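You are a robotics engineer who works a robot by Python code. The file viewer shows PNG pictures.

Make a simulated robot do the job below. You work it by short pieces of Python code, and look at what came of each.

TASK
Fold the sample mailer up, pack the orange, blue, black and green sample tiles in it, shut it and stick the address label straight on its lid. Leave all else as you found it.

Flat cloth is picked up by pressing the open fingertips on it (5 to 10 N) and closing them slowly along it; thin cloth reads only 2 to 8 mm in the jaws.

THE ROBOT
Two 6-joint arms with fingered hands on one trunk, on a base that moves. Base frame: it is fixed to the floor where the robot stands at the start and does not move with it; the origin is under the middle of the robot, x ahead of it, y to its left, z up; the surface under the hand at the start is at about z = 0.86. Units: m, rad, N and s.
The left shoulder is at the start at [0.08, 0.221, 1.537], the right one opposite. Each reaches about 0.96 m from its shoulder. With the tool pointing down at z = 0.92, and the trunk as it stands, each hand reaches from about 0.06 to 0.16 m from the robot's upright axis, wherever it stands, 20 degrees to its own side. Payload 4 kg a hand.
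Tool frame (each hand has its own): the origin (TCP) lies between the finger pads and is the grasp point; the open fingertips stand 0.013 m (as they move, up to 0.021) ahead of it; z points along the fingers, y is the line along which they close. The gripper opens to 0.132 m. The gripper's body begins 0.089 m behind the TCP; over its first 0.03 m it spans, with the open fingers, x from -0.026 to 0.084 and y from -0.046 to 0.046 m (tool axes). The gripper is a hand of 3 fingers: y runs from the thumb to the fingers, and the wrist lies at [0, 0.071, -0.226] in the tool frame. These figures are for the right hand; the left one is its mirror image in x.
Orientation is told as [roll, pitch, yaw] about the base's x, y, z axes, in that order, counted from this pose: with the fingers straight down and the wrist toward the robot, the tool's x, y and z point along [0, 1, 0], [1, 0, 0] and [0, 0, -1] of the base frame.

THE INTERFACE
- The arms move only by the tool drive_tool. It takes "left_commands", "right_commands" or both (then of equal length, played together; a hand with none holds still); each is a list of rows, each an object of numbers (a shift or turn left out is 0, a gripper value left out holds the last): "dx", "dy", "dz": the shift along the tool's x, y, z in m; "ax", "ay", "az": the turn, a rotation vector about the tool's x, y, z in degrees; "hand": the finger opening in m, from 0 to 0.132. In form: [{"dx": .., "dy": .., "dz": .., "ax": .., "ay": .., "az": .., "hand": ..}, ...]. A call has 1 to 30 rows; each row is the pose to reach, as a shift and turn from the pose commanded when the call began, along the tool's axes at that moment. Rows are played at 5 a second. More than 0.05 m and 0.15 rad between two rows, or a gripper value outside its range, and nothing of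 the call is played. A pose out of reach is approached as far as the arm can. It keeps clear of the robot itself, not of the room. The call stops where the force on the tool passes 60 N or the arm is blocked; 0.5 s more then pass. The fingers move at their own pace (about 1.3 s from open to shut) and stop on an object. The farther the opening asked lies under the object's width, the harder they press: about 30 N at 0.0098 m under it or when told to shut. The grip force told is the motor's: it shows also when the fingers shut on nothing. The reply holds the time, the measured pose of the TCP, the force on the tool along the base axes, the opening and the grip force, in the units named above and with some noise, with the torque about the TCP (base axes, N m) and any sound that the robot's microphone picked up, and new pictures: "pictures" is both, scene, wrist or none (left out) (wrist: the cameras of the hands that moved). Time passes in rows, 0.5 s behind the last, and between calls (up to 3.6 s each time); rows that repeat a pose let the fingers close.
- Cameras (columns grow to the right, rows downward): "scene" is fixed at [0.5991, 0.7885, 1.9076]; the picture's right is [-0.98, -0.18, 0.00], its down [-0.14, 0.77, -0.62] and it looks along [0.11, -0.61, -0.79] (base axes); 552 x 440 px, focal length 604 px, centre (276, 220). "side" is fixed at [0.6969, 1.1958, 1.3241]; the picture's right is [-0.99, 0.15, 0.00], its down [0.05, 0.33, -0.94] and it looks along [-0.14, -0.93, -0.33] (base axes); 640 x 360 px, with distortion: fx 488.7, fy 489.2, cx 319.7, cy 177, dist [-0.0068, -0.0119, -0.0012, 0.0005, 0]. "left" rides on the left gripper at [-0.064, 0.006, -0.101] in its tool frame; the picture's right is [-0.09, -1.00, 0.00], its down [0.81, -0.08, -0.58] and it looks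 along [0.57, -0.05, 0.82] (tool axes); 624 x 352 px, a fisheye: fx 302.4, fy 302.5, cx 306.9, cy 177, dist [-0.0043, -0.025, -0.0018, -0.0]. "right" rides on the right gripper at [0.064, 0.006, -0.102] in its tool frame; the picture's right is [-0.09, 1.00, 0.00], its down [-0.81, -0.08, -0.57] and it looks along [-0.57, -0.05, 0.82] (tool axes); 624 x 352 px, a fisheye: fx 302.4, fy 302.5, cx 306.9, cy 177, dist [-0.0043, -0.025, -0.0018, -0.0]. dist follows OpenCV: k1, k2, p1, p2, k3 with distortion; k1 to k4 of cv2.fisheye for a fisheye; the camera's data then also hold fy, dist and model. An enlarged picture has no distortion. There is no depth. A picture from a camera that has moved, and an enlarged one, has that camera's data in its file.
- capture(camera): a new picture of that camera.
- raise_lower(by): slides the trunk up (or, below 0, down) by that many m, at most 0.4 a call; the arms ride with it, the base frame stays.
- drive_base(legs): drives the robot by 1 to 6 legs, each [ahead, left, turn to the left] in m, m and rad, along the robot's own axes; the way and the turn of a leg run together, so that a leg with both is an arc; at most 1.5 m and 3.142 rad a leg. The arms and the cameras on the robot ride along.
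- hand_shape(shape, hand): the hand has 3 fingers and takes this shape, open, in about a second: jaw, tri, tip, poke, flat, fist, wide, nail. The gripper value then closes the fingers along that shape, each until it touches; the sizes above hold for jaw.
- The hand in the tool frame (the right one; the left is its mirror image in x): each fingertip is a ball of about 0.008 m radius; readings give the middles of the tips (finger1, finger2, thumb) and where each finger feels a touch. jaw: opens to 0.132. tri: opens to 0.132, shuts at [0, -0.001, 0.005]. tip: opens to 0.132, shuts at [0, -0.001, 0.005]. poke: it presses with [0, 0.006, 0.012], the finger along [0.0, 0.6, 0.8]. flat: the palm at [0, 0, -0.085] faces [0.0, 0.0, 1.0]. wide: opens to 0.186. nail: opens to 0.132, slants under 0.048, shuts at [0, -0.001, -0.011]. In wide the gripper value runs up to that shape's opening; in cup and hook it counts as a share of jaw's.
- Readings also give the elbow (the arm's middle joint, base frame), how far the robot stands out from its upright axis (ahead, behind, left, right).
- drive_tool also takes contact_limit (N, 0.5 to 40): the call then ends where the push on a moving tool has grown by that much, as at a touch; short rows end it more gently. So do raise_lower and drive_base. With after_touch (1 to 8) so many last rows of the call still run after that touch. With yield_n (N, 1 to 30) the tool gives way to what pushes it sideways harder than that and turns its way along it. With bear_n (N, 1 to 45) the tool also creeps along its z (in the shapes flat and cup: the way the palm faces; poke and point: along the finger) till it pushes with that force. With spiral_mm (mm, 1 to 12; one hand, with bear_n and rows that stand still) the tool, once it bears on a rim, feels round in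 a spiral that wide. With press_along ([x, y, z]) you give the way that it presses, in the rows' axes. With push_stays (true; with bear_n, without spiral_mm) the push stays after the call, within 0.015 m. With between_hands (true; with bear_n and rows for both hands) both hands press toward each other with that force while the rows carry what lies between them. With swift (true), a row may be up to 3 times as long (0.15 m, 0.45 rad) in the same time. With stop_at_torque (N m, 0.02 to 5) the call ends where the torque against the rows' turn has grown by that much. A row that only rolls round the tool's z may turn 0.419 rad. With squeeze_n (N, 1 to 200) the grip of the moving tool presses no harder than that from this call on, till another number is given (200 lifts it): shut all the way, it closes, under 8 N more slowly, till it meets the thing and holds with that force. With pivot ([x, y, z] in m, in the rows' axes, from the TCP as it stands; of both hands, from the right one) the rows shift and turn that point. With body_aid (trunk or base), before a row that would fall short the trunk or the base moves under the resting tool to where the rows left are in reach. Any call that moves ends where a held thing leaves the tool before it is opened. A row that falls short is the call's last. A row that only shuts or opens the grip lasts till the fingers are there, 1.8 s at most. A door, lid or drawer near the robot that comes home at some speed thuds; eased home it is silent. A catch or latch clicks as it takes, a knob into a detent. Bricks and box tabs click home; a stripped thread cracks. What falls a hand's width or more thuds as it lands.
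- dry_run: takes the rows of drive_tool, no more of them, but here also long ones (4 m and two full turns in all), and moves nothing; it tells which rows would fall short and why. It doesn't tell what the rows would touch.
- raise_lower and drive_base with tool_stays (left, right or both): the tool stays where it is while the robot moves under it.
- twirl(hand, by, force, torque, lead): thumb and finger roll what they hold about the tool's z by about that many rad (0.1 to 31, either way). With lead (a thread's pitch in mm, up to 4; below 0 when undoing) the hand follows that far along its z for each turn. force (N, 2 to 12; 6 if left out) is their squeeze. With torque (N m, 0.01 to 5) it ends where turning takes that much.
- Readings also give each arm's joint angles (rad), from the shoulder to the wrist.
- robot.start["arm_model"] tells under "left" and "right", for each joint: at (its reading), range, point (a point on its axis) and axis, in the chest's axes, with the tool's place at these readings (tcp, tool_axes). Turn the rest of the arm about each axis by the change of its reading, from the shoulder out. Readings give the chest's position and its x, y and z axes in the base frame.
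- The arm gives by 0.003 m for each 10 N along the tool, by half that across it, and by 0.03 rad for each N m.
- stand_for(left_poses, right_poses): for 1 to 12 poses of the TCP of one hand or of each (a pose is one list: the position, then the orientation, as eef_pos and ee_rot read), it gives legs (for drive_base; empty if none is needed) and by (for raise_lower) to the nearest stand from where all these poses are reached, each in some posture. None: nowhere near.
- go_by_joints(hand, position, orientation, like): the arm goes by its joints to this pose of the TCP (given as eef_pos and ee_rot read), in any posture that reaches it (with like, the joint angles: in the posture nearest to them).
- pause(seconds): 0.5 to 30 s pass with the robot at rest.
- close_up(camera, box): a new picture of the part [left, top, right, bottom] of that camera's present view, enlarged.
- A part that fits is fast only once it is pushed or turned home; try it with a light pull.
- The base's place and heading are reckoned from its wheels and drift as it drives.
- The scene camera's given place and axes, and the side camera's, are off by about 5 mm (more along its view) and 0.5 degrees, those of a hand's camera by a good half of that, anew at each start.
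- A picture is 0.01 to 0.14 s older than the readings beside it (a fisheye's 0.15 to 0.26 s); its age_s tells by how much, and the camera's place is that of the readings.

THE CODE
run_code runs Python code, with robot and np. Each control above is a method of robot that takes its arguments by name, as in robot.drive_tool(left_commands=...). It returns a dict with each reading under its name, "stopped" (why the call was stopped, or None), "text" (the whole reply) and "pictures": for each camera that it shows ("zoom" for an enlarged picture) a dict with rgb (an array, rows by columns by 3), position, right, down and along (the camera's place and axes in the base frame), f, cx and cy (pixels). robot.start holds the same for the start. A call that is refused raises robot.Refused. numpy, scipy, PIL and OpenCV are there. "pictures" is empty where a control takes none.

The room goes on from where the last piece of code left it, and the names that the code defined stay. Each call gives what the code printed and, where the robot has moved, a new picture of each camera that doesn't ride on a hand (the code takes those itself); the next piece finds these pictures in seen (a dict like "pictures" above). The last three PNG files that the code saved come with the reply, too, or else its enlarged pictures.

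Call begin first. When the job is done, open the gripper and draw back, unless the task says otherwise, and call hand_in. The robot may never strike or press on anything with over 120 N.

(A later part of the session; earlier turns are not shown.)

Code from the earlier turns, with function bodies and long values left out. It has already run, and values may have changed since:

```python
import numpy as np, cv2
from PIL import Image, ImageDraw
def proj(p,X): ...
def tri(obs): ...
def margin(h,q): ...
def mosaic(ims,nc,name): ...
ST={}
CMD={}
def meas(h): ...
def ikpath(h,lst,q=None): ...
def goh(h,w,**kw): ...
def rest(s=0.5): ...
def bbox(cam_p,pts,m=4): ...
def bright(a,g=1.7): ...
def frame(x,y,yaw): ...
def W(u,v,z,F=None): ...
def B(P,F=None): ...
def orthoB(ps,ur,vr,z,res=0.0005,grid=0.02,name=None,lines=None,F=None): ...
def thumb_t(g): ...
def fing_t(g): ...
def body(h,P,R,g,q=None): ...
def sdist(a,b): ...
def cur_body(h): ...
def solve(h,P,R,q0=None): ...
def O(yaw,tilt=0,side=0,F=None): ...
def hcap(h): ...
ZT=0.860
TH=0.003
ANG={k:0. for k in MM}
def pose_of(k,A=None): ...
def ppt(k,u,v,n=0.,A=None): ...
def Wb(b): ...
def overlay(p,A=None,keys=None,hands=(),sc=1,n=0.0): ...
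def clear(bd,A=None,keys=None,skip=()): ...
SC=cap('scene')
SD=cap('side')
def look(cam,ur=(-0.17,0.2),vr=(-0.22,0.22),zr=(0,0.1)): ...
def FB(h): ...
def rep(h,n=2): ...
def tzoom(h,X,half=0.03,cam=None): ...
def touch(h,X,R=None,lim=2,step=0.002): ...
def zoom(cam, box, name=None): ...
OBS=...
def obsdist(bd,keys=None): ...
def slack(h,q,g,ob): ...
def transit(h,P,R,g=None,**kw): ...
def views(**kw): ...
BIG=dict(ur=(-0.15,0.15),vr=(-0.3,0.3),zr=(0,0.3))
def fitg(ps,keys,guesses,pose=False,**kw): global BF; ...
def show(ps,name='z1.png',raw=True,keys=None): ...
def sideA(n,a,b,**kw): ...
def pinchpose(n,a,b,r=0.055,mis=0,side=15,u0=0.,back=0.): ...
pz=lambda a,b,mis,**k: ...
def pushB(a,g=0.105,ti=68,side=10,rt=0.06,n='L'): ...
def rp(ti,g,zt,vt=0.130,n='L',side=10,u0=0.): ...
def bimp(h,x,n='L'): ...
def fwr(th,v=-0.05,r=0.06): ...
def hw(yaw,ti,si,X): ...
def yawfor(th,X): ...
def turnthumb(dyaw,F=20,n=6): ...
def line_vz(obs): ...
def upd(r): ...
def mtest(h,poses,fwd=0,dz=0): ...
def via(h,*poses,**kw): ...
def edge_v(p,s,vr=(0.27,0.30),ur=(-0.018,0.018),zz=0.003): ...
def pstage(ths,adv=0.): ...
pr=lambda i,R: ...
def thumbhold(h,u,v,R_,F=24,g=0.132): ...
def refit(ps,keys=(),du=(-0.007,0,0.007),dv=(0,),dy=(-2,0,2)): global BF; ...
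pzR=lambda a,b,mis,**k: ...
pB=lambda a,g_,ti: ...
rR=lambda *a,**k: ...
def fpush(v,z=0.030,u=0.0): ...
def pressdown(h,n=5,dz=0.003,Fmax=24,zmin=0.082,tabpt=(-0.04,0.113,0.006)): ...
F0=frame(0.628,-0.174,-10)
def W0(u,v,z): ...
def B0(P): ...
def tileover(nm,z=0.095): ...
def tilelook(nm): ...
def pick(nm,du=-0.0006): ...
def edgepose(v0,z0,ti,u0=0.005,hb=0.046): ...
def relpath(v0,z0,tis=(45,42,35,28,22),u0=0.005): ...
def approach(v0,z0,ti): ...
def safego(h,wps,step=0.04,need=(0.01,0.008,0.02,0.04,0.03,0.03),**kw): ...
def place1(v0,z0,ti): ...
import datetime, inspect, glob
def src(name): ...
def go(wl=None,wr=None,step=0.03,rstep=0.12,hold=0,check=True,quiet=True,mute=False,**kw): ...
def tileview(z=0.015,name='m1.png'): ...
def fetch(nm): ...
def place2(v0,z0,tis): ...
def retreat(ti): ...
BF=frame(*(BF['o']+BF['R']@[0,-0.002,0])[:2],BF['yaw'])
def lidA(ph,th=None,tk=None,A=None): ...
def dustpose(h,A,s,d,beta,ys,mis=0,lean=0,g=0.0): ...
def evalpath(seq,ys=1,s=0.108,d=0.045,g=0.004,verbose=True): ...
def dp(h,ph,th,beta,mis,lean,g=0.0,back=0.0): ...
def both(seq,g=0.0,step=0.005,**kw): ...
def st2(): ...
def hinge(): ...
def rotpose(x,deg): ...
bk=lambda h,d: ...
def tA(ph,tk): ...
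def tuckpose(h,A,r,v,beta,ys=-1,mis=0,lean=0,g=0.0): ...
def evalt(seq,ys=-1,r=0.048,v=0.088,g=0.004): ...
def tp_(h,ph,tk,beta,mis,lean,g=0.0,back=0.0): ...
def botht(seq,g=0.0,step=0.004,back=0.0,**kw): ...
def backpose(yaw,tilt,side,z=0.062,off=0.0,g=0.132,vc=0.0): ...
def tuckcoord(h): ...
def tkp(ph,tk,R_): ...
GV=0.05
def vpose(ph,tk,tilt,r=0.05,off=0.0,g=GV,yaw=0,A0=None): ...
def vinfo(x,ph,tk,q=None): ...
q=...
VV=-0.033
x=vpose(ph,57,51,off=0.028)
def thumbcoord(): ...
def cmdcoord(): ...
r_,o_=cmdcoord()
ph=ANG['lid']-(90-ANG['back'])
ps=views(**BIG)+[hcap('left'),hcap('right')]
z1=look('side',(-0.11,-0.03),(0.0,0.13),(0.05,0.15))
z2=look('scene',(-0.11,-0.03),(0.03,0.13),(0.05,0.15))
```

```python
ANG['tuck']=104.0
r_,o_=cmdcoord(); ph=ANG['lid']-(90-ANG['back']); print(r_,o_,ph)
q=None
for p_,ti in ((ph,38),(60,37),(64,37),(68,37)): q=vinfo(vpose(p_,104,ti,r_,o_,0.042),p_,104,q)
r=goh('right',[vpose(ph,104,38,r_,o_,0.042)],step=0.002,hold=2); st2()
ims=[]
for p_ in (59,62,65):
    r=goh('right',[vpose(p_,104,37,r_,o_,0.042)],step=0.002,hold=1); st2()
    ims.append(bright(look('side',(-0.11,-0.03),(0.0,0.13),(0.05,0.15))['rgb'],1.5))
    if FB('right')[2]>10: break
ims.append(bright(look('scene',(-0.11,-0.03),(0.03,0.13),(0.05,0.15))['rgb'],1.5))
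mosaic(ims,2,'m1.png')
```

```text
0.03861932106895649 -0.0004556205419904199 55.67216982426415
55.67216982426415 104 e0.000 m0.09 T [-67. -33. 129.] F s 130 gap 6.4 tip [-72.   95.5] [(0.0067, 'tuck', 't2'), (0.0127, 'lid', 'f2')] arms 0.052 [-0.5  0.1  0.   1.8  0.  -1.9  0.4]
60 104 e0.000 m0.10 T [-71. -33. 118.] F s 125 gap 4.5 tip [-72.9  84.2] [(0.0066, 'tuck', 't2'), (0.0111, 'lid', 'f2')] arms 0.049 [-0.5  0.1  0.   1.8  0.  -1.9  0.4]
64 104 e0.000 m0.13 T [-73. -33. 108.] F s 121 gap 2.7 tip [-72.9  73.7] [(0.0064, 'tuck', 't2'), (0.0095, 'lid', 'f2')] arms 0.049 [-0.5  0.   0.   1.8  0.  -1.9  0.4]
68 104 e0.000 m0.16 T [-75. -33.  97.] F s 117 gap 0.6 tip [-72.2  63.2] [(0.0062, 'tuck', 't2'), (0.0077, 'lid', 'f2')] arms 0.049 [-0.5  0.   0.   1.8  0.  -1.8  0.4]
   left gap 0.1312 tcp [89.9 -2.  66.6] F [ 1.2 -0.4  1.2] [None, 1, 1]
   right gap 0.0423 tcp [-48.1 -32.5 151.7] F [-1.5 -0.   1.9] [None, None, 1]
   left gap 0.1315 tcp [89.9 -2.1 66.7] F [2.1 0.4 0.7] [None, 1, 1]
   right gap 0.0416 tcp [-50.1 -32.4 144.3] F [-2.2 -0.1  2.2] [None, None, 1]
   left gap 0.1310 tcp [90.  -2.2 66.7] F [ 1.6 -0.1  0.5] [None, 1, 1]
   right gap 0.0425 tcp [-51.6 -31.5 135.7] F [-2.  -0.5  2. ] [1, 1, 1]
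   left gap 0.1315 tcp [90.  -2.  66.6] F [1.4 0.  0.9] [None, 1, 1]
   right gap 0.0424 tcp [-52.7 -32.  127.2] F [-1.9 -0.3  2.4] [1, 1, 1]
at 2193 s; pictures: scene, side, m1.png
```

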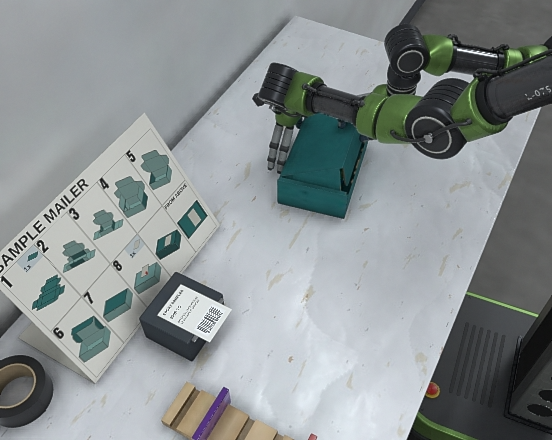

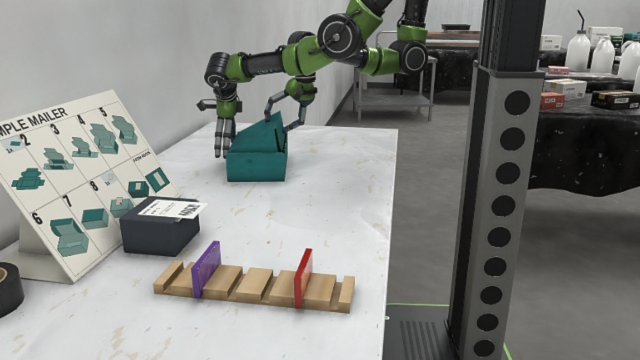

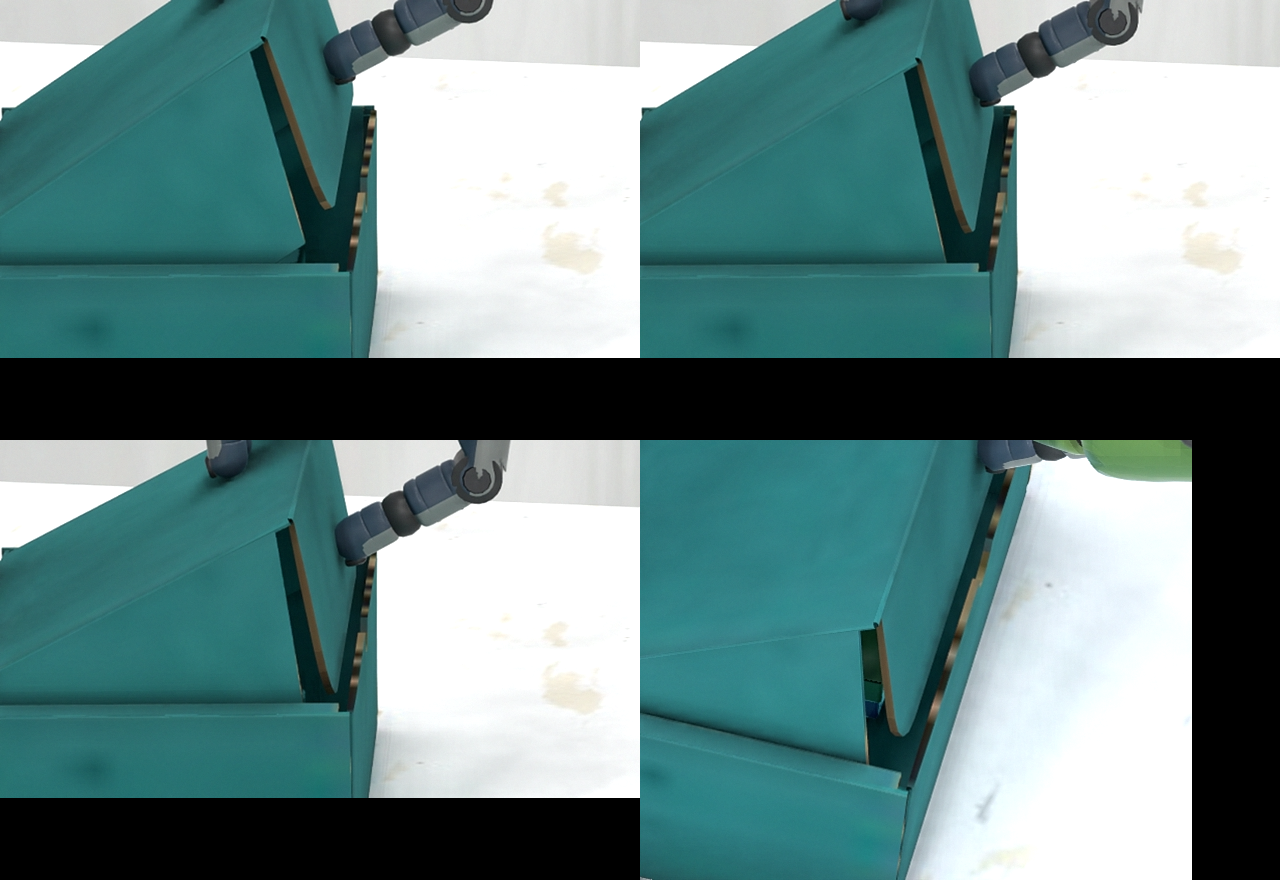

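```python
r=goh('right',[vpose(68.5,104,37,r_,o_,0.042)],step=0.002,hold=1); st2()
def fcoord():
    P,R_,g=CMD['right']; F=B(P+R_@fing_t(g)); Rk,t=pose_of('lid',lidA(68.5)); c=(F-t)@Rk; return c[0]-0.154,-(c[2]-TH/2)-0.0095
print(fcoord())
def fpose(ph,s,tilt,g,off=0.0,v=None):
    A=lidA(ph); R_=O(0,tilt,0); F=Wb(ppt('lid',0.154+s,VV if v is None else v,-(0.0095+off),A)); return (F-R_@fing_t(g),R_,g)
seq=[(69.5,0.122,35,0.052),(71,0.126,34,0.062),(75,0.126,33,0.068),(80,0.126,32,0.068),(85,0.126,32,0.068),(90,0.126,32,0.068)]
q=None; ANG['front']=85
for a in seq: q=vinfo(fpose(*a),a[0],185-a[0]-10,q)
ANG['front']=89
ims=[]
for a in seq[:5]:
    r=goh('right',[fpose(*a)],step=0.002,hold=1); st2()
    ims.append(bright(look('side',(-0.11,-0.03),(0.0,0.13),(0.05,0.15))['rgb'],1.5))
    if FB('right')[2]>10: break
mosaic(ims[1:],2,'m1.png')
```

```text
left gap 0.1315 tcp [89.8 -1.9 66.7] F [1.8 0.3 1.1] [None, 1, 1]
   right gap 0.0415 tcp [-55.8 -32.5 118.7] F [-3.1  0.7  2.8] [1, 1, 1]
(np.float64(0.11692034227815981), np.float64(0.00034992052120691626))
69.5 105.5 e0.000 m0.13 T [-90. -33.  92.] F s 122 gap -0.0 tip [-69.9  59.1] [(0.0071, 'lid', 'f2'), (0.0111, 'front', 't2')] arms 0.050 [-0.5  0.   0.   1.8  0.  -1.9  0.4]
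71 104 e0.000 m0.12 T [-104.  -33.   86.] F s 126 gap 0.0 tip [-71.2  55.4] [(0.0071, 'lid', 'f2'), (0.0169, 'tuck', 'f2')] arms 0.053 [-0.5  0.   0.   1.8  0.  -1.9  0.4]
75 100 e0.000 m0.13 T [-113.  -33.   75.] F s 126 gap 0.0 tip [-74.2  45.5] [(0.0071, 'lid', 'f2'), (0.0173, 'tuck', 'f2')] arms 0.054 [-0.5  0.   0.   1.8  0.  -1.9  0.4]
80 95 e0.000 m0.14 T [-117.  -33.   66.] F s 126 gap -0.0 tip [-77.1  32.8] [(0.0073, 'lid', 'f2'), (0.0181, 'tuck', 'f2')] arms 0.055 [-0.5  0.   0.   1.7  0.1 -1.9  0.4]
85 90 e0.000 m0.17 T [-119.  -33.   55.] F s 126 gap 0.0 tip [-78.7  19.9] [(0.0074, 'lid', 'f2'), (0.0187, 'tuck', 'f2')] arms 0.057 [-0.5  0.   0.   1.7  0.1 -1.8  0.4]
90 85 e0.000 m0.20 T [-121.  -33.   44.] F s 126 gap -0.0 tip [-79.3   6.9] [(0.0074, 'lid', 'f2'), (0.0193, 'tuck', 'f2')] arms 0.060 [-0.5 -0.   0.   1.7  0.1 -1.8  0.4]
   left gap 0.1312 tcp [89.8 -2.  66.1] F [ 0.5 -0.3  0.2] [None, None, 1]
   right gap 0.0529 tcp [-62.6 -33.4 116.3] F [ 1.8 -0.2  2.7] [1, 1, None]
   left gap 0.1312 tcp [89.8 -2.  66.1] F [-0.2  0.1  0.2] []
   right gap 0.0621 tcp [-74.4 -31.8 112.5] F [1.7 0.1 2.3] [1, 1, None]
   left gap 0.1312 tcp [89.7 -2.  66.1] F [-0.2 -0.1  0.2] []
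   right gap 0.0678 tcp [-80.2 -32.3 101.6] F [ 0.6 -0.3  2.9] [1, 1, None]
   left gap 0.1312 tcp [89.8 -1.9 66.2] F [-0.2 -0.4  0. ] []
   right gap 0.0671 tcp [-83.4 -32.5  92.5] F [0.5 0.7 2.4] [1, 1, None]
   left gap 0.1312 tcp [89.8 -1.9 66.2] F [-0.  -0.1  0.3] []
   right gap 0.0669 tcp [-85.2 -33.6  82.9] F [-0.1  0.6  2.1] [1, 1, None]
at 2207 s; pictures: scene, side, m1.png
```

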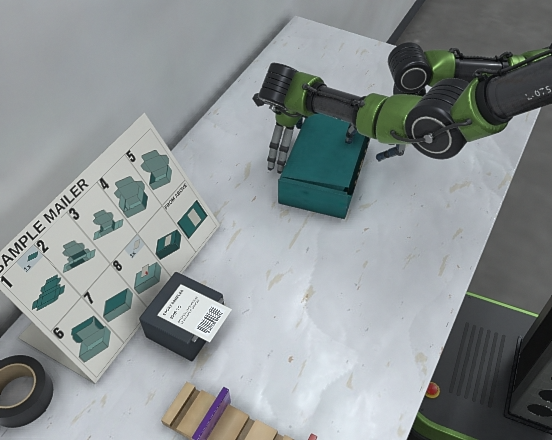

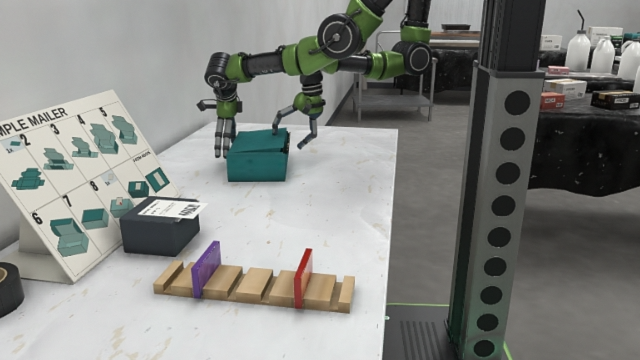

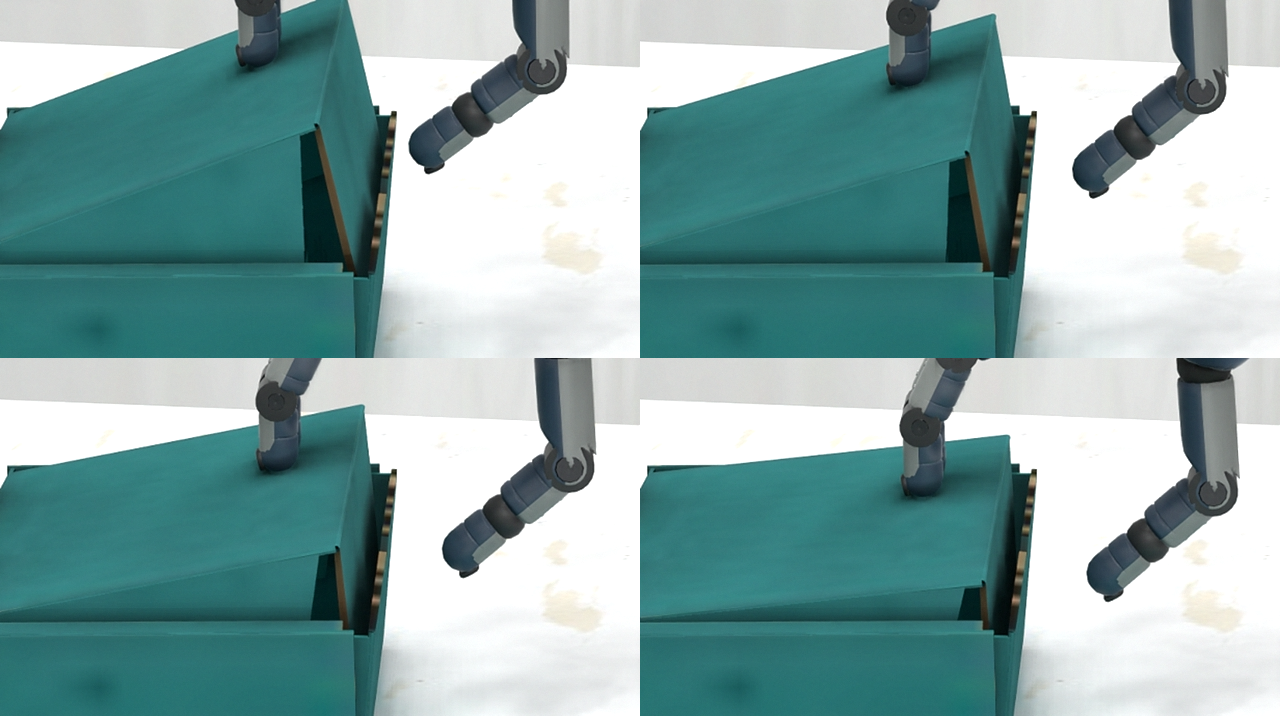

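```python
ims=[]
for p_ in (87.5,89.5,91,92.5,94):
    r=goh('right',[fpose(p_,0.126,32,0.068)],step=0.0015,hold=2); rep('right',1)
    if FB('right')[2]>7: break
ims.append(bright(look('side',(-0.10,0.10),(0.0,0.13),(0.0,0.11))['rgb'],1.5))
rest(3); rep('right',1)
P=CMD['right'][0]; goh('right',[(P+[0,0,0.012],)],step=0.0015,hold=1); rep('right',1)
goh('right',[(P+[0,0,0.035],)],step=0.004,hold=1); rest(2); rep('right',1)
ims.append(bright(look('side',(-0.10,0.10),(0.0,0.13),(0.0,0.11))['rgb'],1.5))
mosaic(ims,1,'m1.png')
```

```text
right tcp [-86.1 -32.5  76.2] f1 [-48.  -20.2  94.1] f2 [-48.2 -44.7  93.7] th [-120.7  -32.5   49.8] F [0.7 0.  2.2] [[0.0121, 0.0374, 0.0111], [-0.0119, 0.0378, 0.0109], None]
right tcp [-86.1 -34.   71.9] f1 [-47.  -22.5  89.3] f2 [-48.2 -46.2  89.4] th [-120.7  -34.    45.5] F [ 1.  -0.4  1.8] [[0.012, 0.0389, 0.0121], [-0.0127, 0.0374, 0.0115], None]
right tcp [-88.1 -32.6  68.4] f1 [-49.2 -20.6  86.4] f2 [-50.2 -44.8  85.9] th [-122.7  -32.6   42. ] F [-0.4 -0.5  1.9] [[0.0127, 0.0417, 0.0122], [-0.0124, 0.0378, 0.0115], None]
right tcp [-87.5 -33.   67. ] f1 [-48.6 -20.9  85. ] f2 [-49.6 -45.1  84.5] th [-122.   -33.    40.6] F [-0.8  0.3  3.8] [[0.0117, 0.0425, 0.0138], [-0.0111, 0.0406, 0.013], None]
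right tcp [-87.1 -31.7  66.3] f1 [-49.  -19.6  84.8] f2 [-48.  -44.1  85.5] th [-121.4  -31.6   39.5] F [-1.7 -1.8  8.2] [[0.0117, 0.0432, 0.0142], [-0.011, 0.0432, 0.0144], None]
right tcp [-87.5 -31.2  66.6] f1 [-49.4 -19.2  85.1] f2 [-49.2 -43.1  85.5] th [-121.7  -31.1   39.8] F [-0.3 -2.   8.2] [[0.0116, 0.0434, 0.0146], [-0.0122, 0.0424, 0.0132], None]
right tcp [-86.8 -32.1  75. ] f1 [-49.4 -20.1  92. ] f2 [-49.  -44.5  92.7] th [-121.5  -32.1   48.7] F [0.  0.1 0. ] 
right tcp [-86.  -32.   96.1] f1 [-48.5 -20.  113.1] f2 [-48.1 -44.4 113.8] th [-120.6  -32.    69.8] F [ 0.  -0.1  0. ]
at 2227 s; pictures: scene, side, m1.png
```

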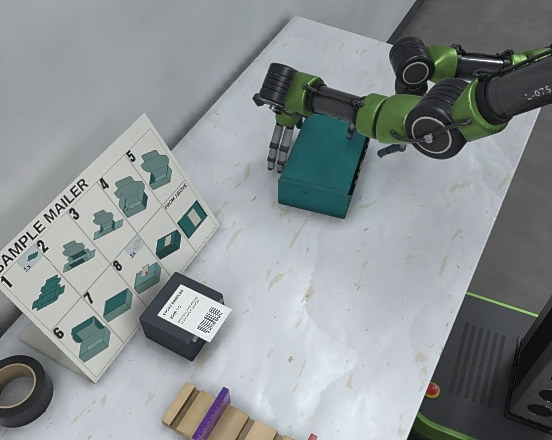

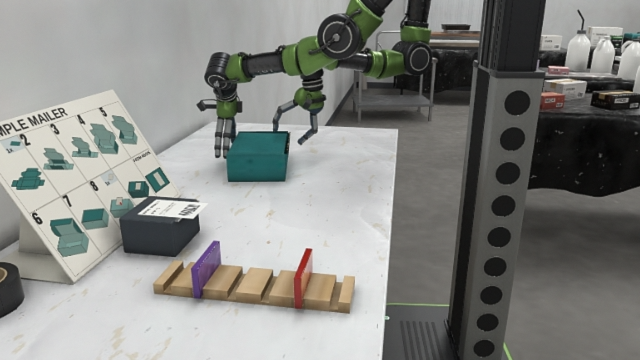

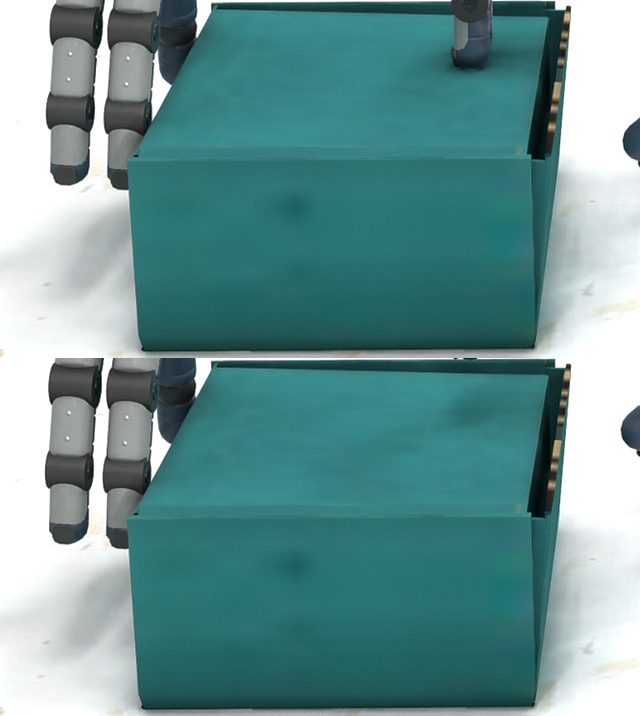

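```python
ANG.update(lidA(91,88,88)); ANG['front']=84
ps=views(**BIG)+[hcap('left'),hcap('right')]
fitg(ps,['front','back','lid'],[(84,90,91),(86,91,90),(82,89,92)],pose=True)
R_=O(0,32,0); g=0.068
def thp(u,z=0.068,v=-0.028): return (W(u,v,z)-R_@thumb_t(g),R_,g)
x=backpose(90,0,-3,off=0.0); print('backstop',np.round(B(x[0])*1000,1),np.round(B(CMD['left'][0])*1000,1))
goh('right',[thp(-0.104)],step=0.005,hold=1); rest()
ok=touch('right',thp(-0.090)[0],lim=1.2,step=0.0015); rep('right',1); ims=[]
u=B(CMD['right'][0]+R_@thumb_t(g))[0]
for k in range(8):
    u+=0.002; goh('right',[thp(u)],step=0.001,hold=2); P,T,F=rep('right',1); print('      left F',np.round(FB('left'),1))
    if -(F@BF['R'])[0]>6.5: break
ims.append(bright(look('side',(-0.10,0.10),(0.0,0.13),(0.0,0.11))['rgb'],1.5)); rest(2)
goh('right',[thp(-0.110)],step=0.002,hold=1); rest(2)
ims.append(bright(look('side',(-0.10,0.10),(0.0,0.13),(0.0,0.11))['rgb'],1.5))
mosaic(ims,1,'m1.png')
```

```text
fit: shift [-1.6  0.3] dyaw -0.34 {'front': 84.1, 'back': 90.0, 'lid': 98.3} scores [1738, 1755, 1736]
backstop [92.3  0.  66.8] [91.9 -1.8 66.9]
right tcp [-57.2 -28.2  94.4] f1 [-19.7 -16.2 111.3] f2 [-19.3 -40.6 112. ] th [-90.7 -28.1  67.8] F [-0.7 -0.1 -0. ] [None, None, [0.0006, -0.0362, 0.008]]
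right tcp [-54.6 -25.9  94.8] f1 [-17.1 -14.  111.7] f2 [-16.7 -38.4 112.4] th [-89.5 -26.8  68.7] F [-1.   0.2  0.4] [None, None, [0.0, -0.0356, 0.0076]]
      left F [ 0.3 -0.  -0.2]
right tcp [-52.  -27.   94.7] f1 [-14.5 -15.1 111.6] f2 [-14.1 -39.5 112.3] th [-87.  -27.9  68.6] F [-1.5  0.2  0.6] [None, None, [0.0002, -0.0376, 0.008]]
      left F [ 0.1 -0.1 -0.1]
right tcp [-50.4 -28.   95.9] f1 [-12.9 -16.1 112.8] f2 [-12.5 -40.5 113.4] th [-84.6 -28.3  70. ] F [-2.6  0.3  0.4] [None, None, [0.0005, -0.0364, 0.0076]]
      left F [1.  0.3 0.1]
right tcp [-49.4 -27.   95.1] f1 [-11.8 -15.1 111.8] f2 [-11.5 -39.5 112.5] th [-84.9 -26.4  69.2] F [-3.8 -0.5  0.6] [None, None, [0.0001, -0.0374, 0.0082]]
      left F [ 2.3 -0.   0.2]
right tcp [-47.8 -28.   93.4] f1 [-10.2 -16.1 110.1] f2 [ -9.8 -40.5 110.7] th [-82.9 -27.1  68.2] F [-5.6  0.   0.8] [None, None, [0.0007, -0.0367, 0.0072]]
      left F [4.2 0.1 0.1]
right tcp [-46.5 -27.9  93. ] f1 [ -8.8 -16.  109.6] f2 [ -8.5 -40.4 110.3] th [-82.2 -28.1  67.2] F [-7.7  0.3  1.3] [None, None, [-0.0001, -0.0382, 0.0082]]
      left F [ 5.5 -0.2 -0.2]
at 2251 s; pictures: scene, side, m1.png
```

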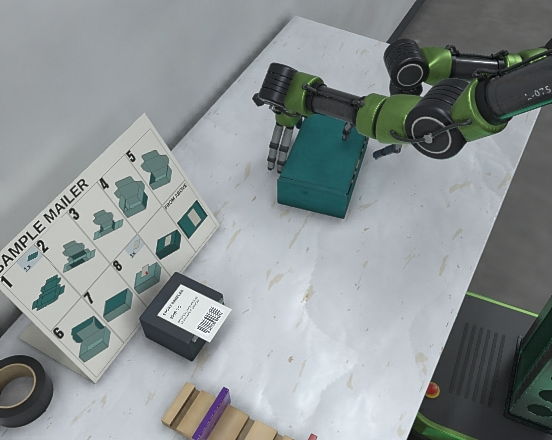

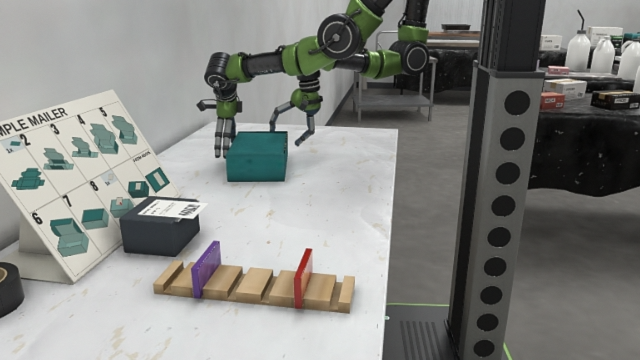

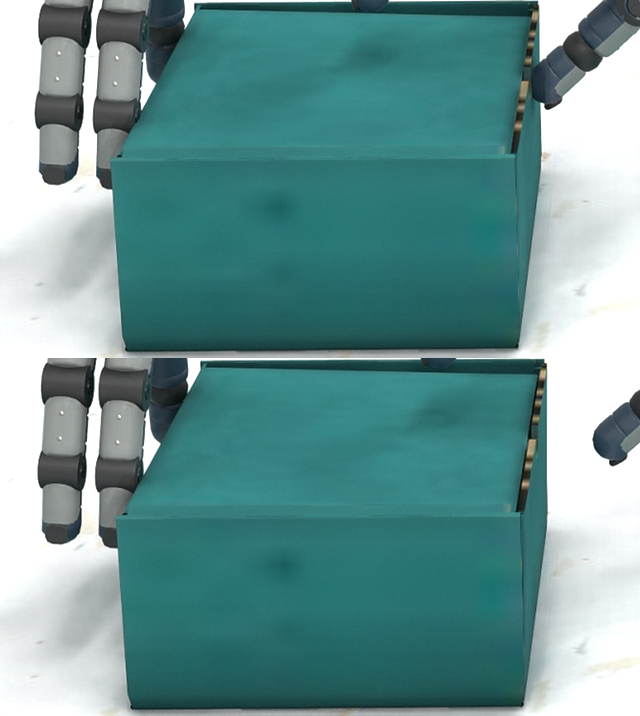

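```python
ANG.update(lidA(91,88,88)); ANG['front']=89.5
goh('left',[(CMD['left'][0]+BF['R']@[0.012,0,0],)],step=0.004); goh('left',[(CMD['left'][0]+[0,0,0.06],)],step=0.02)
goh('right',[(CMD['right'][0]+BF['R']@[-0.02,0,0.05],)],step=0.02)
transit('right',W(-0.06,-0.25,0.16),O(100,45,0),0.06)
print(F0['o'],F0['yaw'],OBS.keys() if isinstance(OBS,dict) else OBS)
LC=W0(0.135,0.48,0.075); print(np.round(LC,3),np.round(B(LC),3))
def zoomat(cam,X,half):
    pts=np.array([X+np.array([a,b,c]) for a in(-half,half) for b in(-half,half) for c in(-half/3,half/3)]); return zoom(cam,bbox(SC if cam=='scene' else SD,pts,0))
z1=zoomat('scene',LC,0.08); z2=zoomat('side',LC,0.08)
mosaic([z1['rgb'],z2['rgb']],2,'m1.png')
```

```text
Traceback (most recent call last):
  File "code252", line 3, in <module>
    goh('right',[(CMD['right'][0]+BF['R']@[-0.02,0,0.05],)],step=0.02)
    ~~~^^^^^^^^^^^^^^^^^^^^^^^^^^^^^^^^^^^^^^^^^^^^^^^^^^^^^^^^^^^^^^^
RuntimeError: right path not reachable: err 0.0053, last q [-0.5  -0.01  0.    1.9   0.06 -2.01  0.44]
at 2253 s; pictures: scene, side
```

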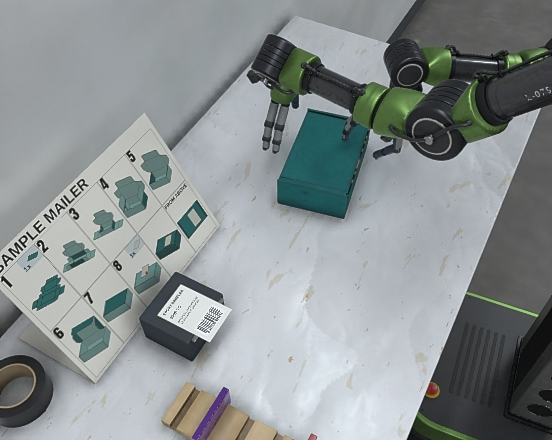

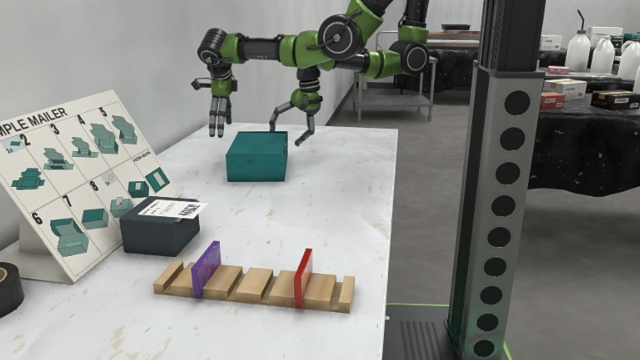

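```python
goh('right',[(CMD['right'][0]+BF['R']@[-0.025,-0.02,0.04],O(0,44,0))],step=0.02)
transit('right',W(-0.06,-0.25,0.16),O(100,45,0),0.06)
print(F0['o'],F0['yaw'],OBS.keys() if isinstance(OBS,dict) else OBS); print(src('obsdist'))
LC=W0(0.135,0.48,0.075); print(np.round(LC,3),np.round(B(LC),3))
def zoomat(cam,X,half):
    pts=np.array([X+np.array([a,b,c]) for a in(-half,half) for b in(-half,half) for c in(-half/3,half/3)]); return zoom(cam,bbox(SC if cam=='scene' else SD,pts,0))
z1=zoomat('scene',LC,0.08); z2=zoomat('side',LC,0.08)
mosaic([z1['rgb'],z2['rgb']],2,'m1.png')
```

```text
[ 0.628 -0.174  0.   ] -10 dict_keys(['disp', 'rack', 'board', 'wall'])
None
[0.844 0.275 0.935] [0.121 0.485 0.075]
at 2262 s; pictures: scene, side, m1.png
```

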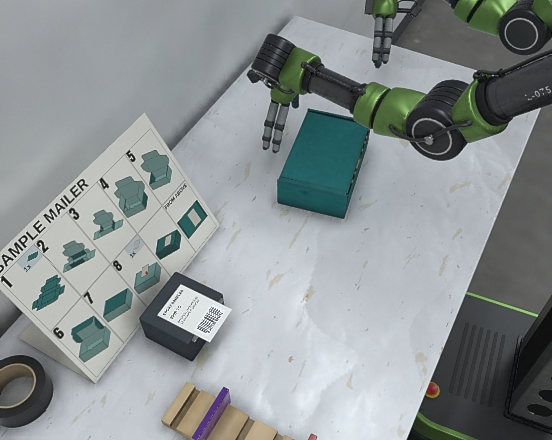

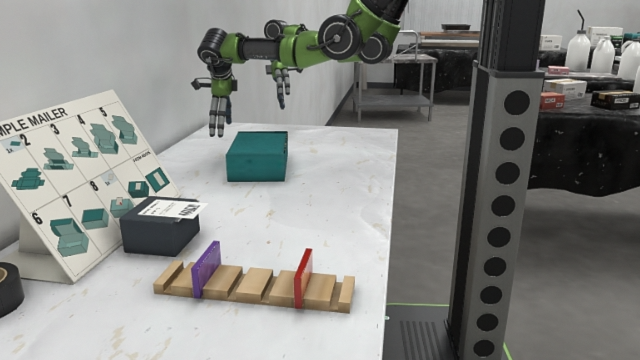

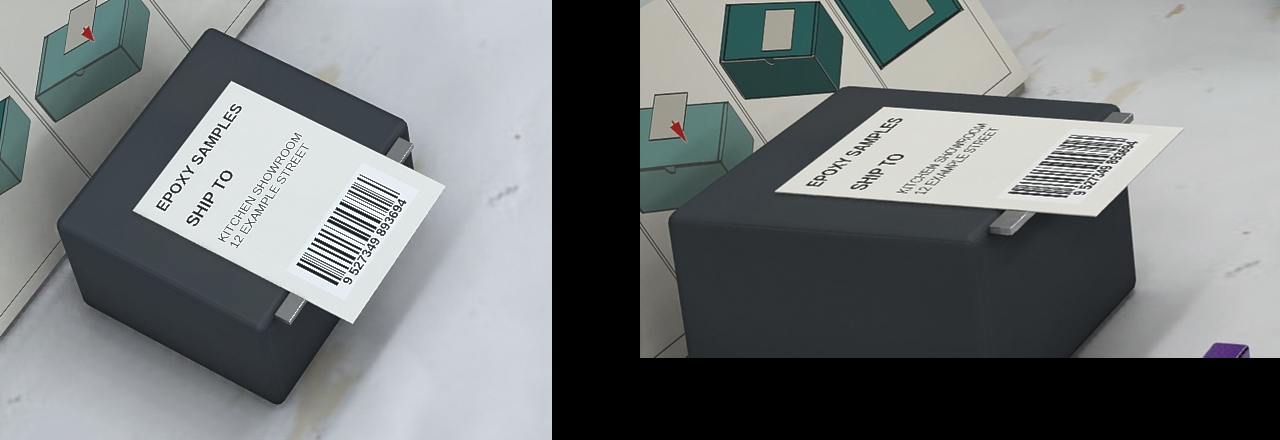

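```python
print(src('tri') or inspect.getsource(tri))
cs={'A':((231,81),(244,107)),'B':((133,211),(135,191)),'C':((353,323),(457,216)),'D':((446,187),(546,127)),'e1':((411,142),(492,113)),'e2':((289,324),(370,236))}
def tri2(obs):
    A=np.zeros((3,3)); b=np.zeros(3)
    for p,uv in obs:
        d=np.array(p['along'])+np.array(p['right'])*(uv[0]-p['cx'])/p['f']+np.array(p['down'])*(uv[1]-p['cy'])/p['f']; d/=np.linalg.norm(d); M=np.eye(3)-np.outer(d,d); A+=M; b+=M@np.array(p['position'])
    return np.linalg.solve(A,b)
LP={k:tri2([(z1,a),(z2,b)]) for k,(a,b) in cs.items()}
for k,X in LP.items(): print(k,np.round(X,4),np.round(B0(X)*1000,1))
print([round(np.linalg.norm(LP[a]-LP[b])*1000,1) for a,b in ('AB','BC','CD','DA')], [round(np.degrees(np.arctan2(*(LP[a]-LP[b])[[1,0]])),2) for a,b in ('BC','AD')])
zb=zoom('scene',[120,195,220,290]); zc=zoom('side',[100,150,190,230])
mosaic([zb['rgb'],zc['rgb']],2,'m1.png')
```

```text
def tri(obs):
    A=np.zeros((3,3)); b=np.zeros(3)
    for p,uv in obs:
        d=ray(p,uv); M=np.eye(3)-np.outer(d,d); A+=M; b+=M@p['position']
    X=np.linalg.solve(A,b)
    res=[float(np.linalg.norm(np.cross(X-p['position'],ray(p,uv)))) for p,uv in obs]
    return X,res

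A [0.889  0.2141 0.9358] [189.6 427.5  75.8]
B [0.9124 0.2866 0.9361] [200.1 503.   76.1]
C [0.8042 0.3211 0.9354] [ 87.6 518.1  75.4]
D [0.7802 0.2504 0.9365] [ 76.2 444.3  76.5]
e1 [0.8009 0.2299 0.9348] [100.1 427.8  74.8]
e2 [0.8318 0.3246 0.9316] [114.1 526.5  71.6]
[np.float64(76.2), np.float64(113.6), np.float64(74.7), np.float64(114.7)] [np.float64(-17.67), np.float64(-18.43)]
at 2262 s; pictures: m1.png
```

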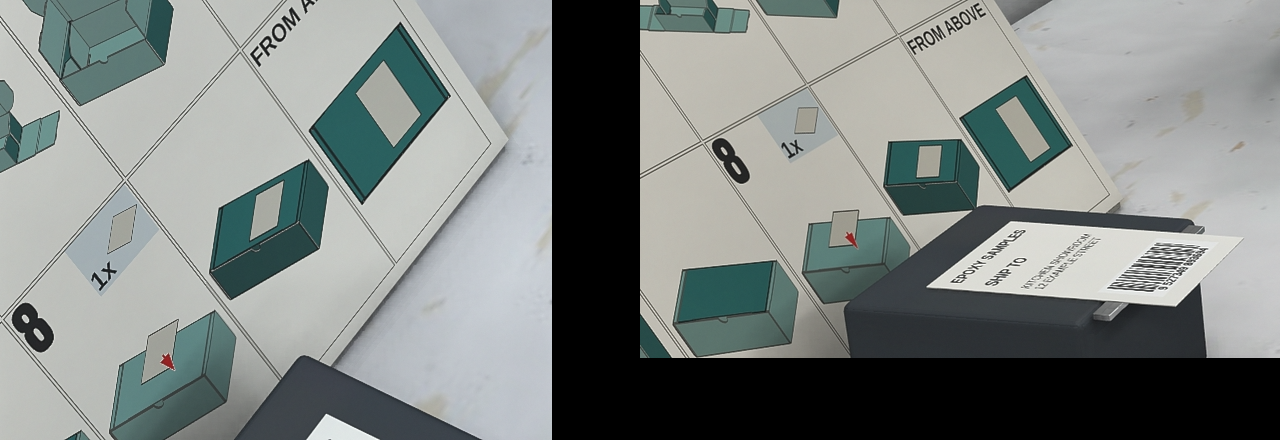

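```python
print(OBS)
cen=np.mean([LP[k] for k in 'ABCD'],0); FL=frame(cen[0],cen[1],-18.05); ZL=0.076
def WL(u,v,z): return W(u,v,z,FL)
for ti in (90,84,78):
    R_=O(0,ti,0,FL); P=WL(-0.045,0,ZL)-R_@[0,0,0.0045]; q=solve('left',P,R_)
    if q is None: print(ti,None); continue
    bd=body('left',P,R_,0.03,q); print(ti,'m %.2f'%margin('left',q),np.round(q,2),obsdist(bd),'low %.3f'%((bd[0][:,2]-bd[1]).min()-ZT),np.round(slack('left',q,0.03,cur_body('right')),3))
for ti in (68,):
    R_=O(0,ti,0); P=W(-0.035,0,0.12); q=solve('left',P,R_); print('place',ti,None if q is None else (np.round(q,2),np.round(slack('left',q,0.004,cur_body('right')),3)))
transit('left',WL(-0.04,0.04,0.17),O(0,50,0,FL),0.10); rest()
p=hcap('left'); z=tzoom('left',WL(0,0,ZL),0.085)
L=[[(-0.057,-0.038),(0.057,-0.038),(0.057,0.038),(-0.057,0.038),(-0.057,-0.038)]]
a=orthoB(z,(-0.07,0.07),(-0.06,0.06),ZL,res=0.0002,grid=0.01,F=FL,lines=L)
mosaic([z['rgb'],a],2,'m1.png')
```

```text
{'disp': (array([0.8628, 0.2636, 0.899 ]), array([0.08 , 0.062, 0.039]), array([[ 0.9536,  0.3009,  0.    ],
       [-0.3009,  0.9536, -0.    ],
       [-0.    ,  0.    ,  1.    ]])), 'rack': (array([0.6973, 0.4667, 0.891 ]), array([0.16 , 0.052, 0.031]), array([[ 0.9521,  0.3057,  0.    ],
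       [-0.3057,  0.9521, -0.    ],
       [-0.    ,  0.    ,  1.    ]])), 'board': (array([1.0088, 0.1928, 0.9915]), array([0.21  , 0.1529, 0.004 ]), array([[ 0.3216,  0.4829,  0.8145],
       [ 0.9469, -0.164 , -0.2766],
       [ 0.    ,  0.8602, -0.51  ]])), 'wall': (array([ 1.49  , -0.4229,  1.36  ]), array([0.5, 2. , 1. ]), array([[ 0.9536,  0.3009,  0.    ],
       [-0.3009,  0.9536, -0.    ],
       [-0.    ,  0.    ,  1.    ]]))}
90 m 0.93 [ 0.8   0.2   0.    0.97  0.98 -0.81 -1.48] (-0.0083, 'disp', 't2') low 0.015 [ 0.015  0.302 -0.008  0.358  0.156  0.933]
84 m 1.04 [ 0.79  0.18  0.    1.07  0.78 -0.87 -1.29] (-0.0083, 'disp', 't2') low 0.021 [ 0.021  0.302 -0.008  0.356  0.153  1.04 ]
78 m 1.05 [ 0.77  0.17  0.    1.16  0.61 -0.95 -1.14] (-0.0083, 'disp', 't2') low 0.027 [ 0.027  0.302 -0.008  0.355  0.152  1.053]
place 68 (array([-0.74, -0.07,  0.  ,  1.67, -0.37, -1.27,  0.89]), array([0.087, 0.008, 0.314, 0.139, 0.122, 0.735]))
at 2273 s; pictures: scene, side, m1.png
```

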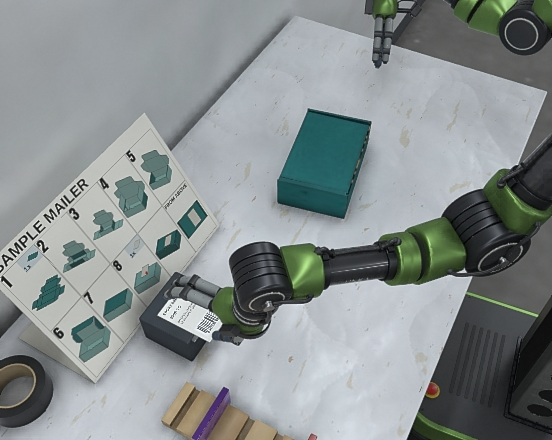

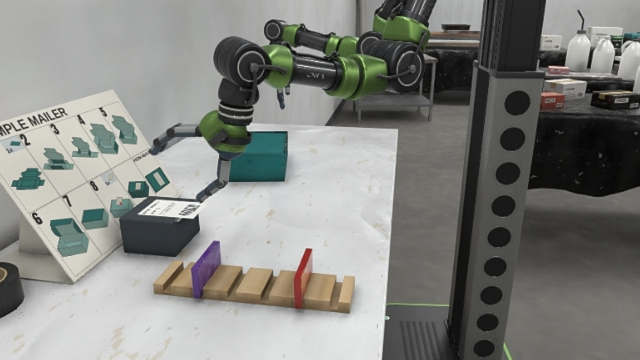

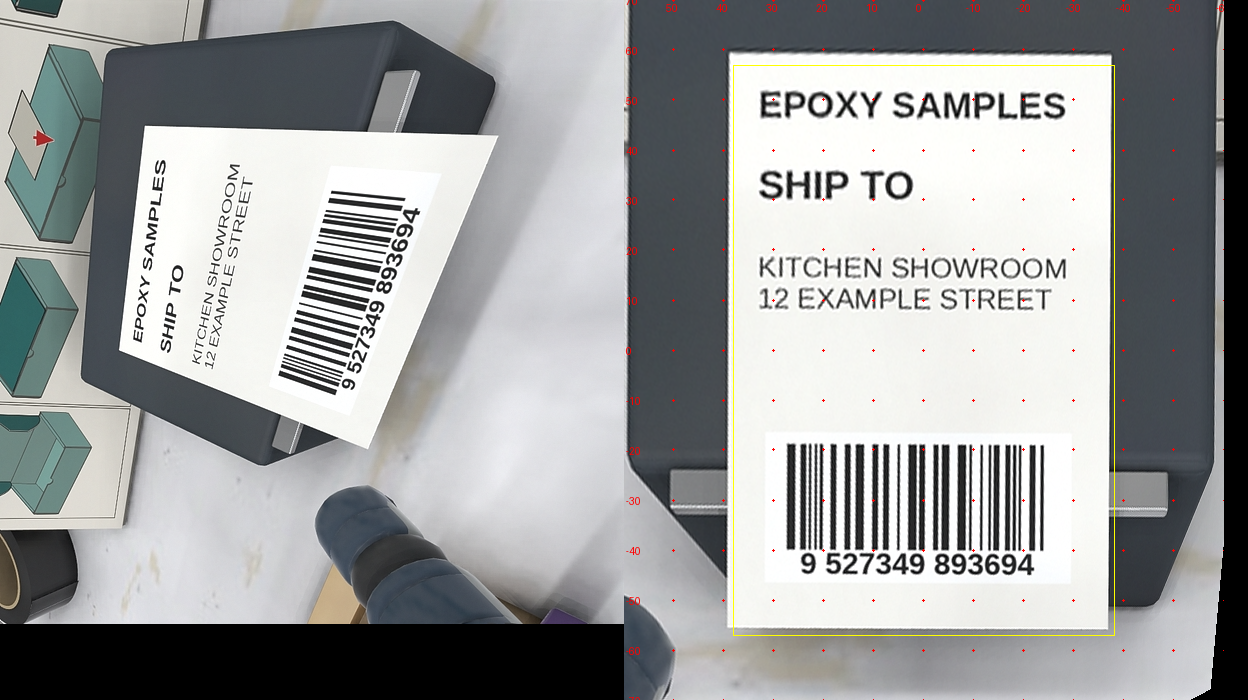

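```python
FL=frame(*(FL['o']+FL['R']@[0.0019,0.00085,0])[:2],-18.35)
OBS['disp']=(WL(0.032,0,0.0375),np.array([0.066,0.060,0.0375]),FL['R'].copy())
RL=O(0,91,0,FL)
def lp(u,g,z=None): return (WL(u,0,(ZL if z is None else z)+0.0005)-RL@np.array([0,0,0.0045]),RL,g)
r=safego('left',[(WL(-0.10,0.02,0.14),O(0,70,0,FL),0.05),lp(-0.105,0.03,0.09),lp(-0.08,0.03)],step=0.015,need=(0.008,0.008,0.012,0.04,0.03,0.03),hold=1); rest()
z=tzoom('left',WL(-0.045,0,ZL),0.05); I=Image.fromarray(z['rgb']); D=ImageDraw.Draw(I)
for zz,c in ((ZL,(255,0,0)),):
    P=np.array([WL(a,b,zz) for a,b in((-.0573,-.038),(.0573,-.038),(.0573,.038),(-.0573,.038),(-.0573,-.038))]); D.line([tuple(x) for x in proj(z,P)],fill=c)
z2=zoomat('side',WL(-0.06,0,0.07),0.06)
mosaic([np.array(I),z['rgb'],z2['rgb'],hcap('left')['rgb']],2,'m1.png')
```

```text
at 2277 s; pictures: scene, side, m1.png
```

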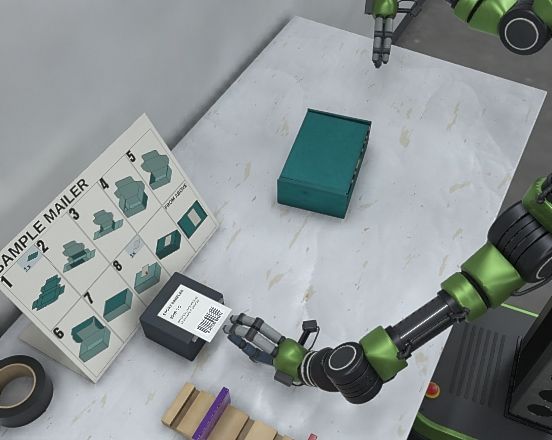

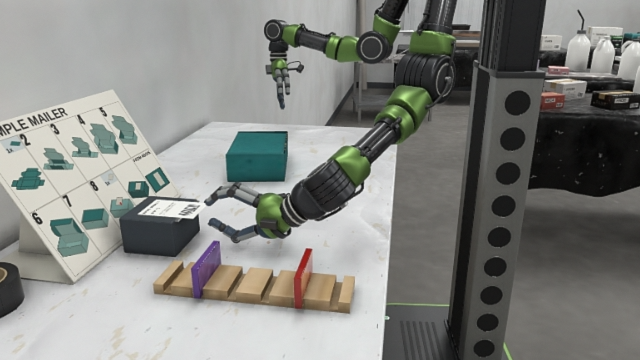

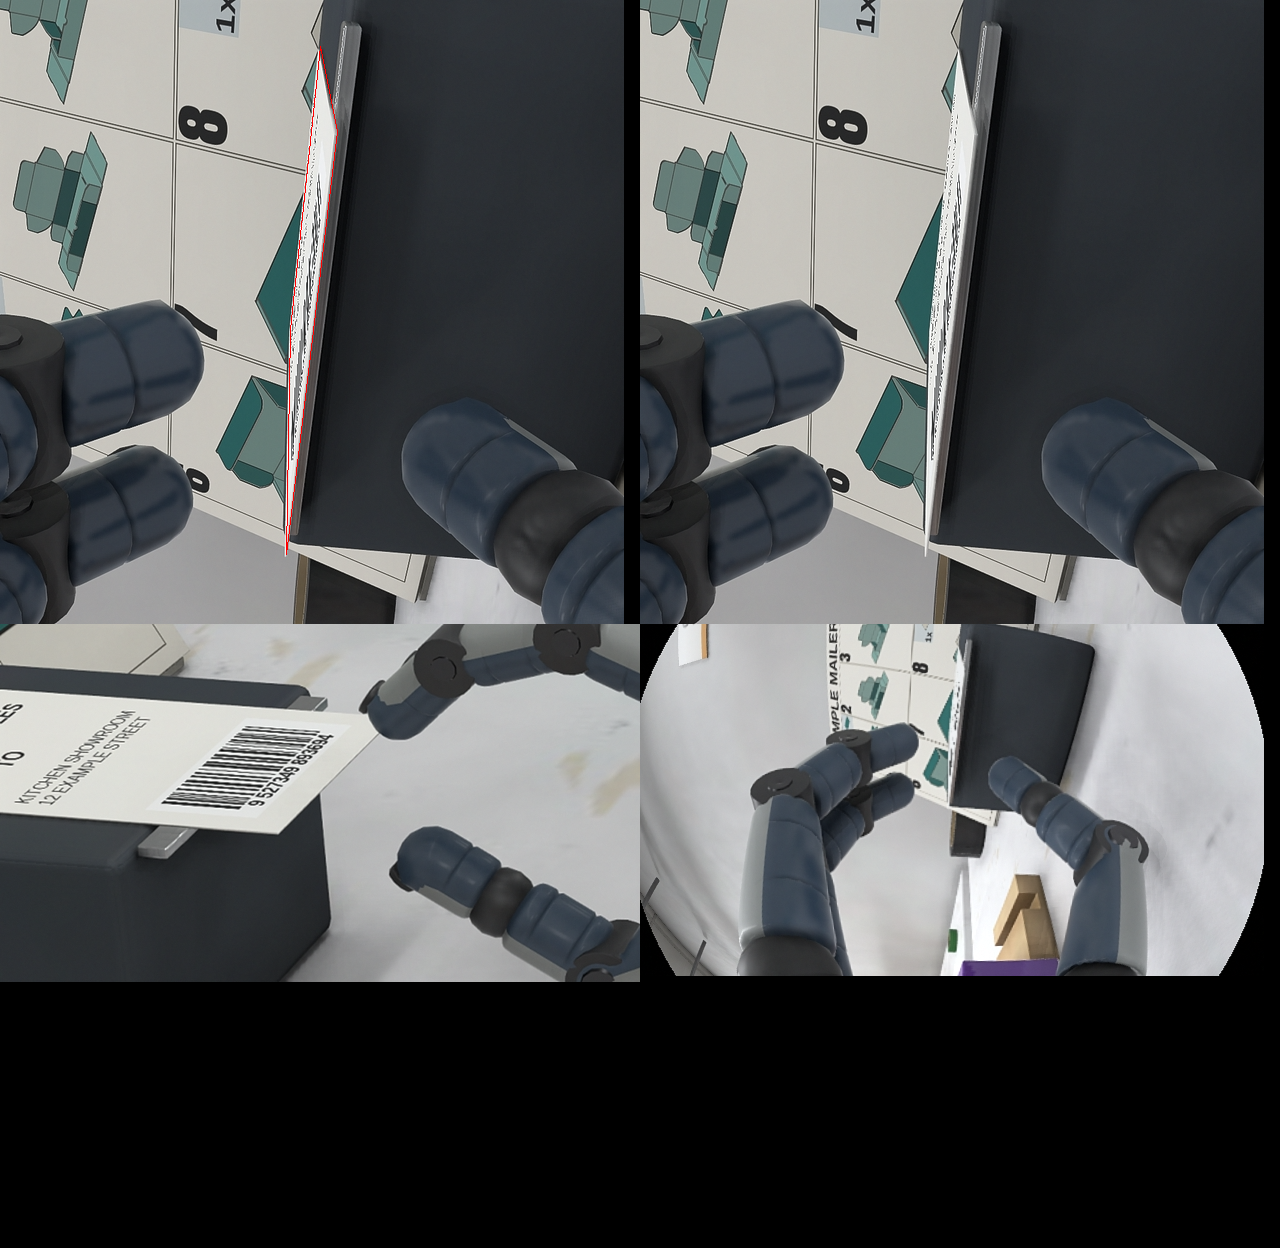

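```python
r=goh('left',[lp(-0.062,0.022,0.0762),lp(-0.046,0.018,0.0762)],step=0.003,hold=1,contact_limit=2); print(r['stopped']); rest(); print(np.round(meas('left')[0]-CMD['left'][0],4))
goh('left',[(None,None,0.007)],hold=2,squeeze_n=12); rest(); i0=zoomat('side',WL(-0.04,0,0.07),0.06)['rgb']
goh('left',[(None,None,0.0)],hold=6,squeeze_n=12); rest(); print('gap',ST['left_finger_gap'],ST['left_grip_force'],ST.get('left_touch'),np.round(FB('left'),1))
z=tzoom('left',WL(-0.03,0,ZL),0.055)
mosaic([i0,zoomat('side',WL(-0.04,0,0.07),0.06)['rgb'],zoomat('scene',WL(-0.01,0,0.07),0.07)['rgb'],z['rgb']],2,'m1.png')
```

```text
None
[-0.0005 -0.     -0.0005]
gap 0.0002 11.7 [[-0.0115, -0.0003, 0.004], [0.0114, -0.0002, 0.0037], [0.0004, 0.0002, 0.0028]] [-0.4  0.2 -0. ]
at 2285 s; pictures: scene, side, m1.png
```

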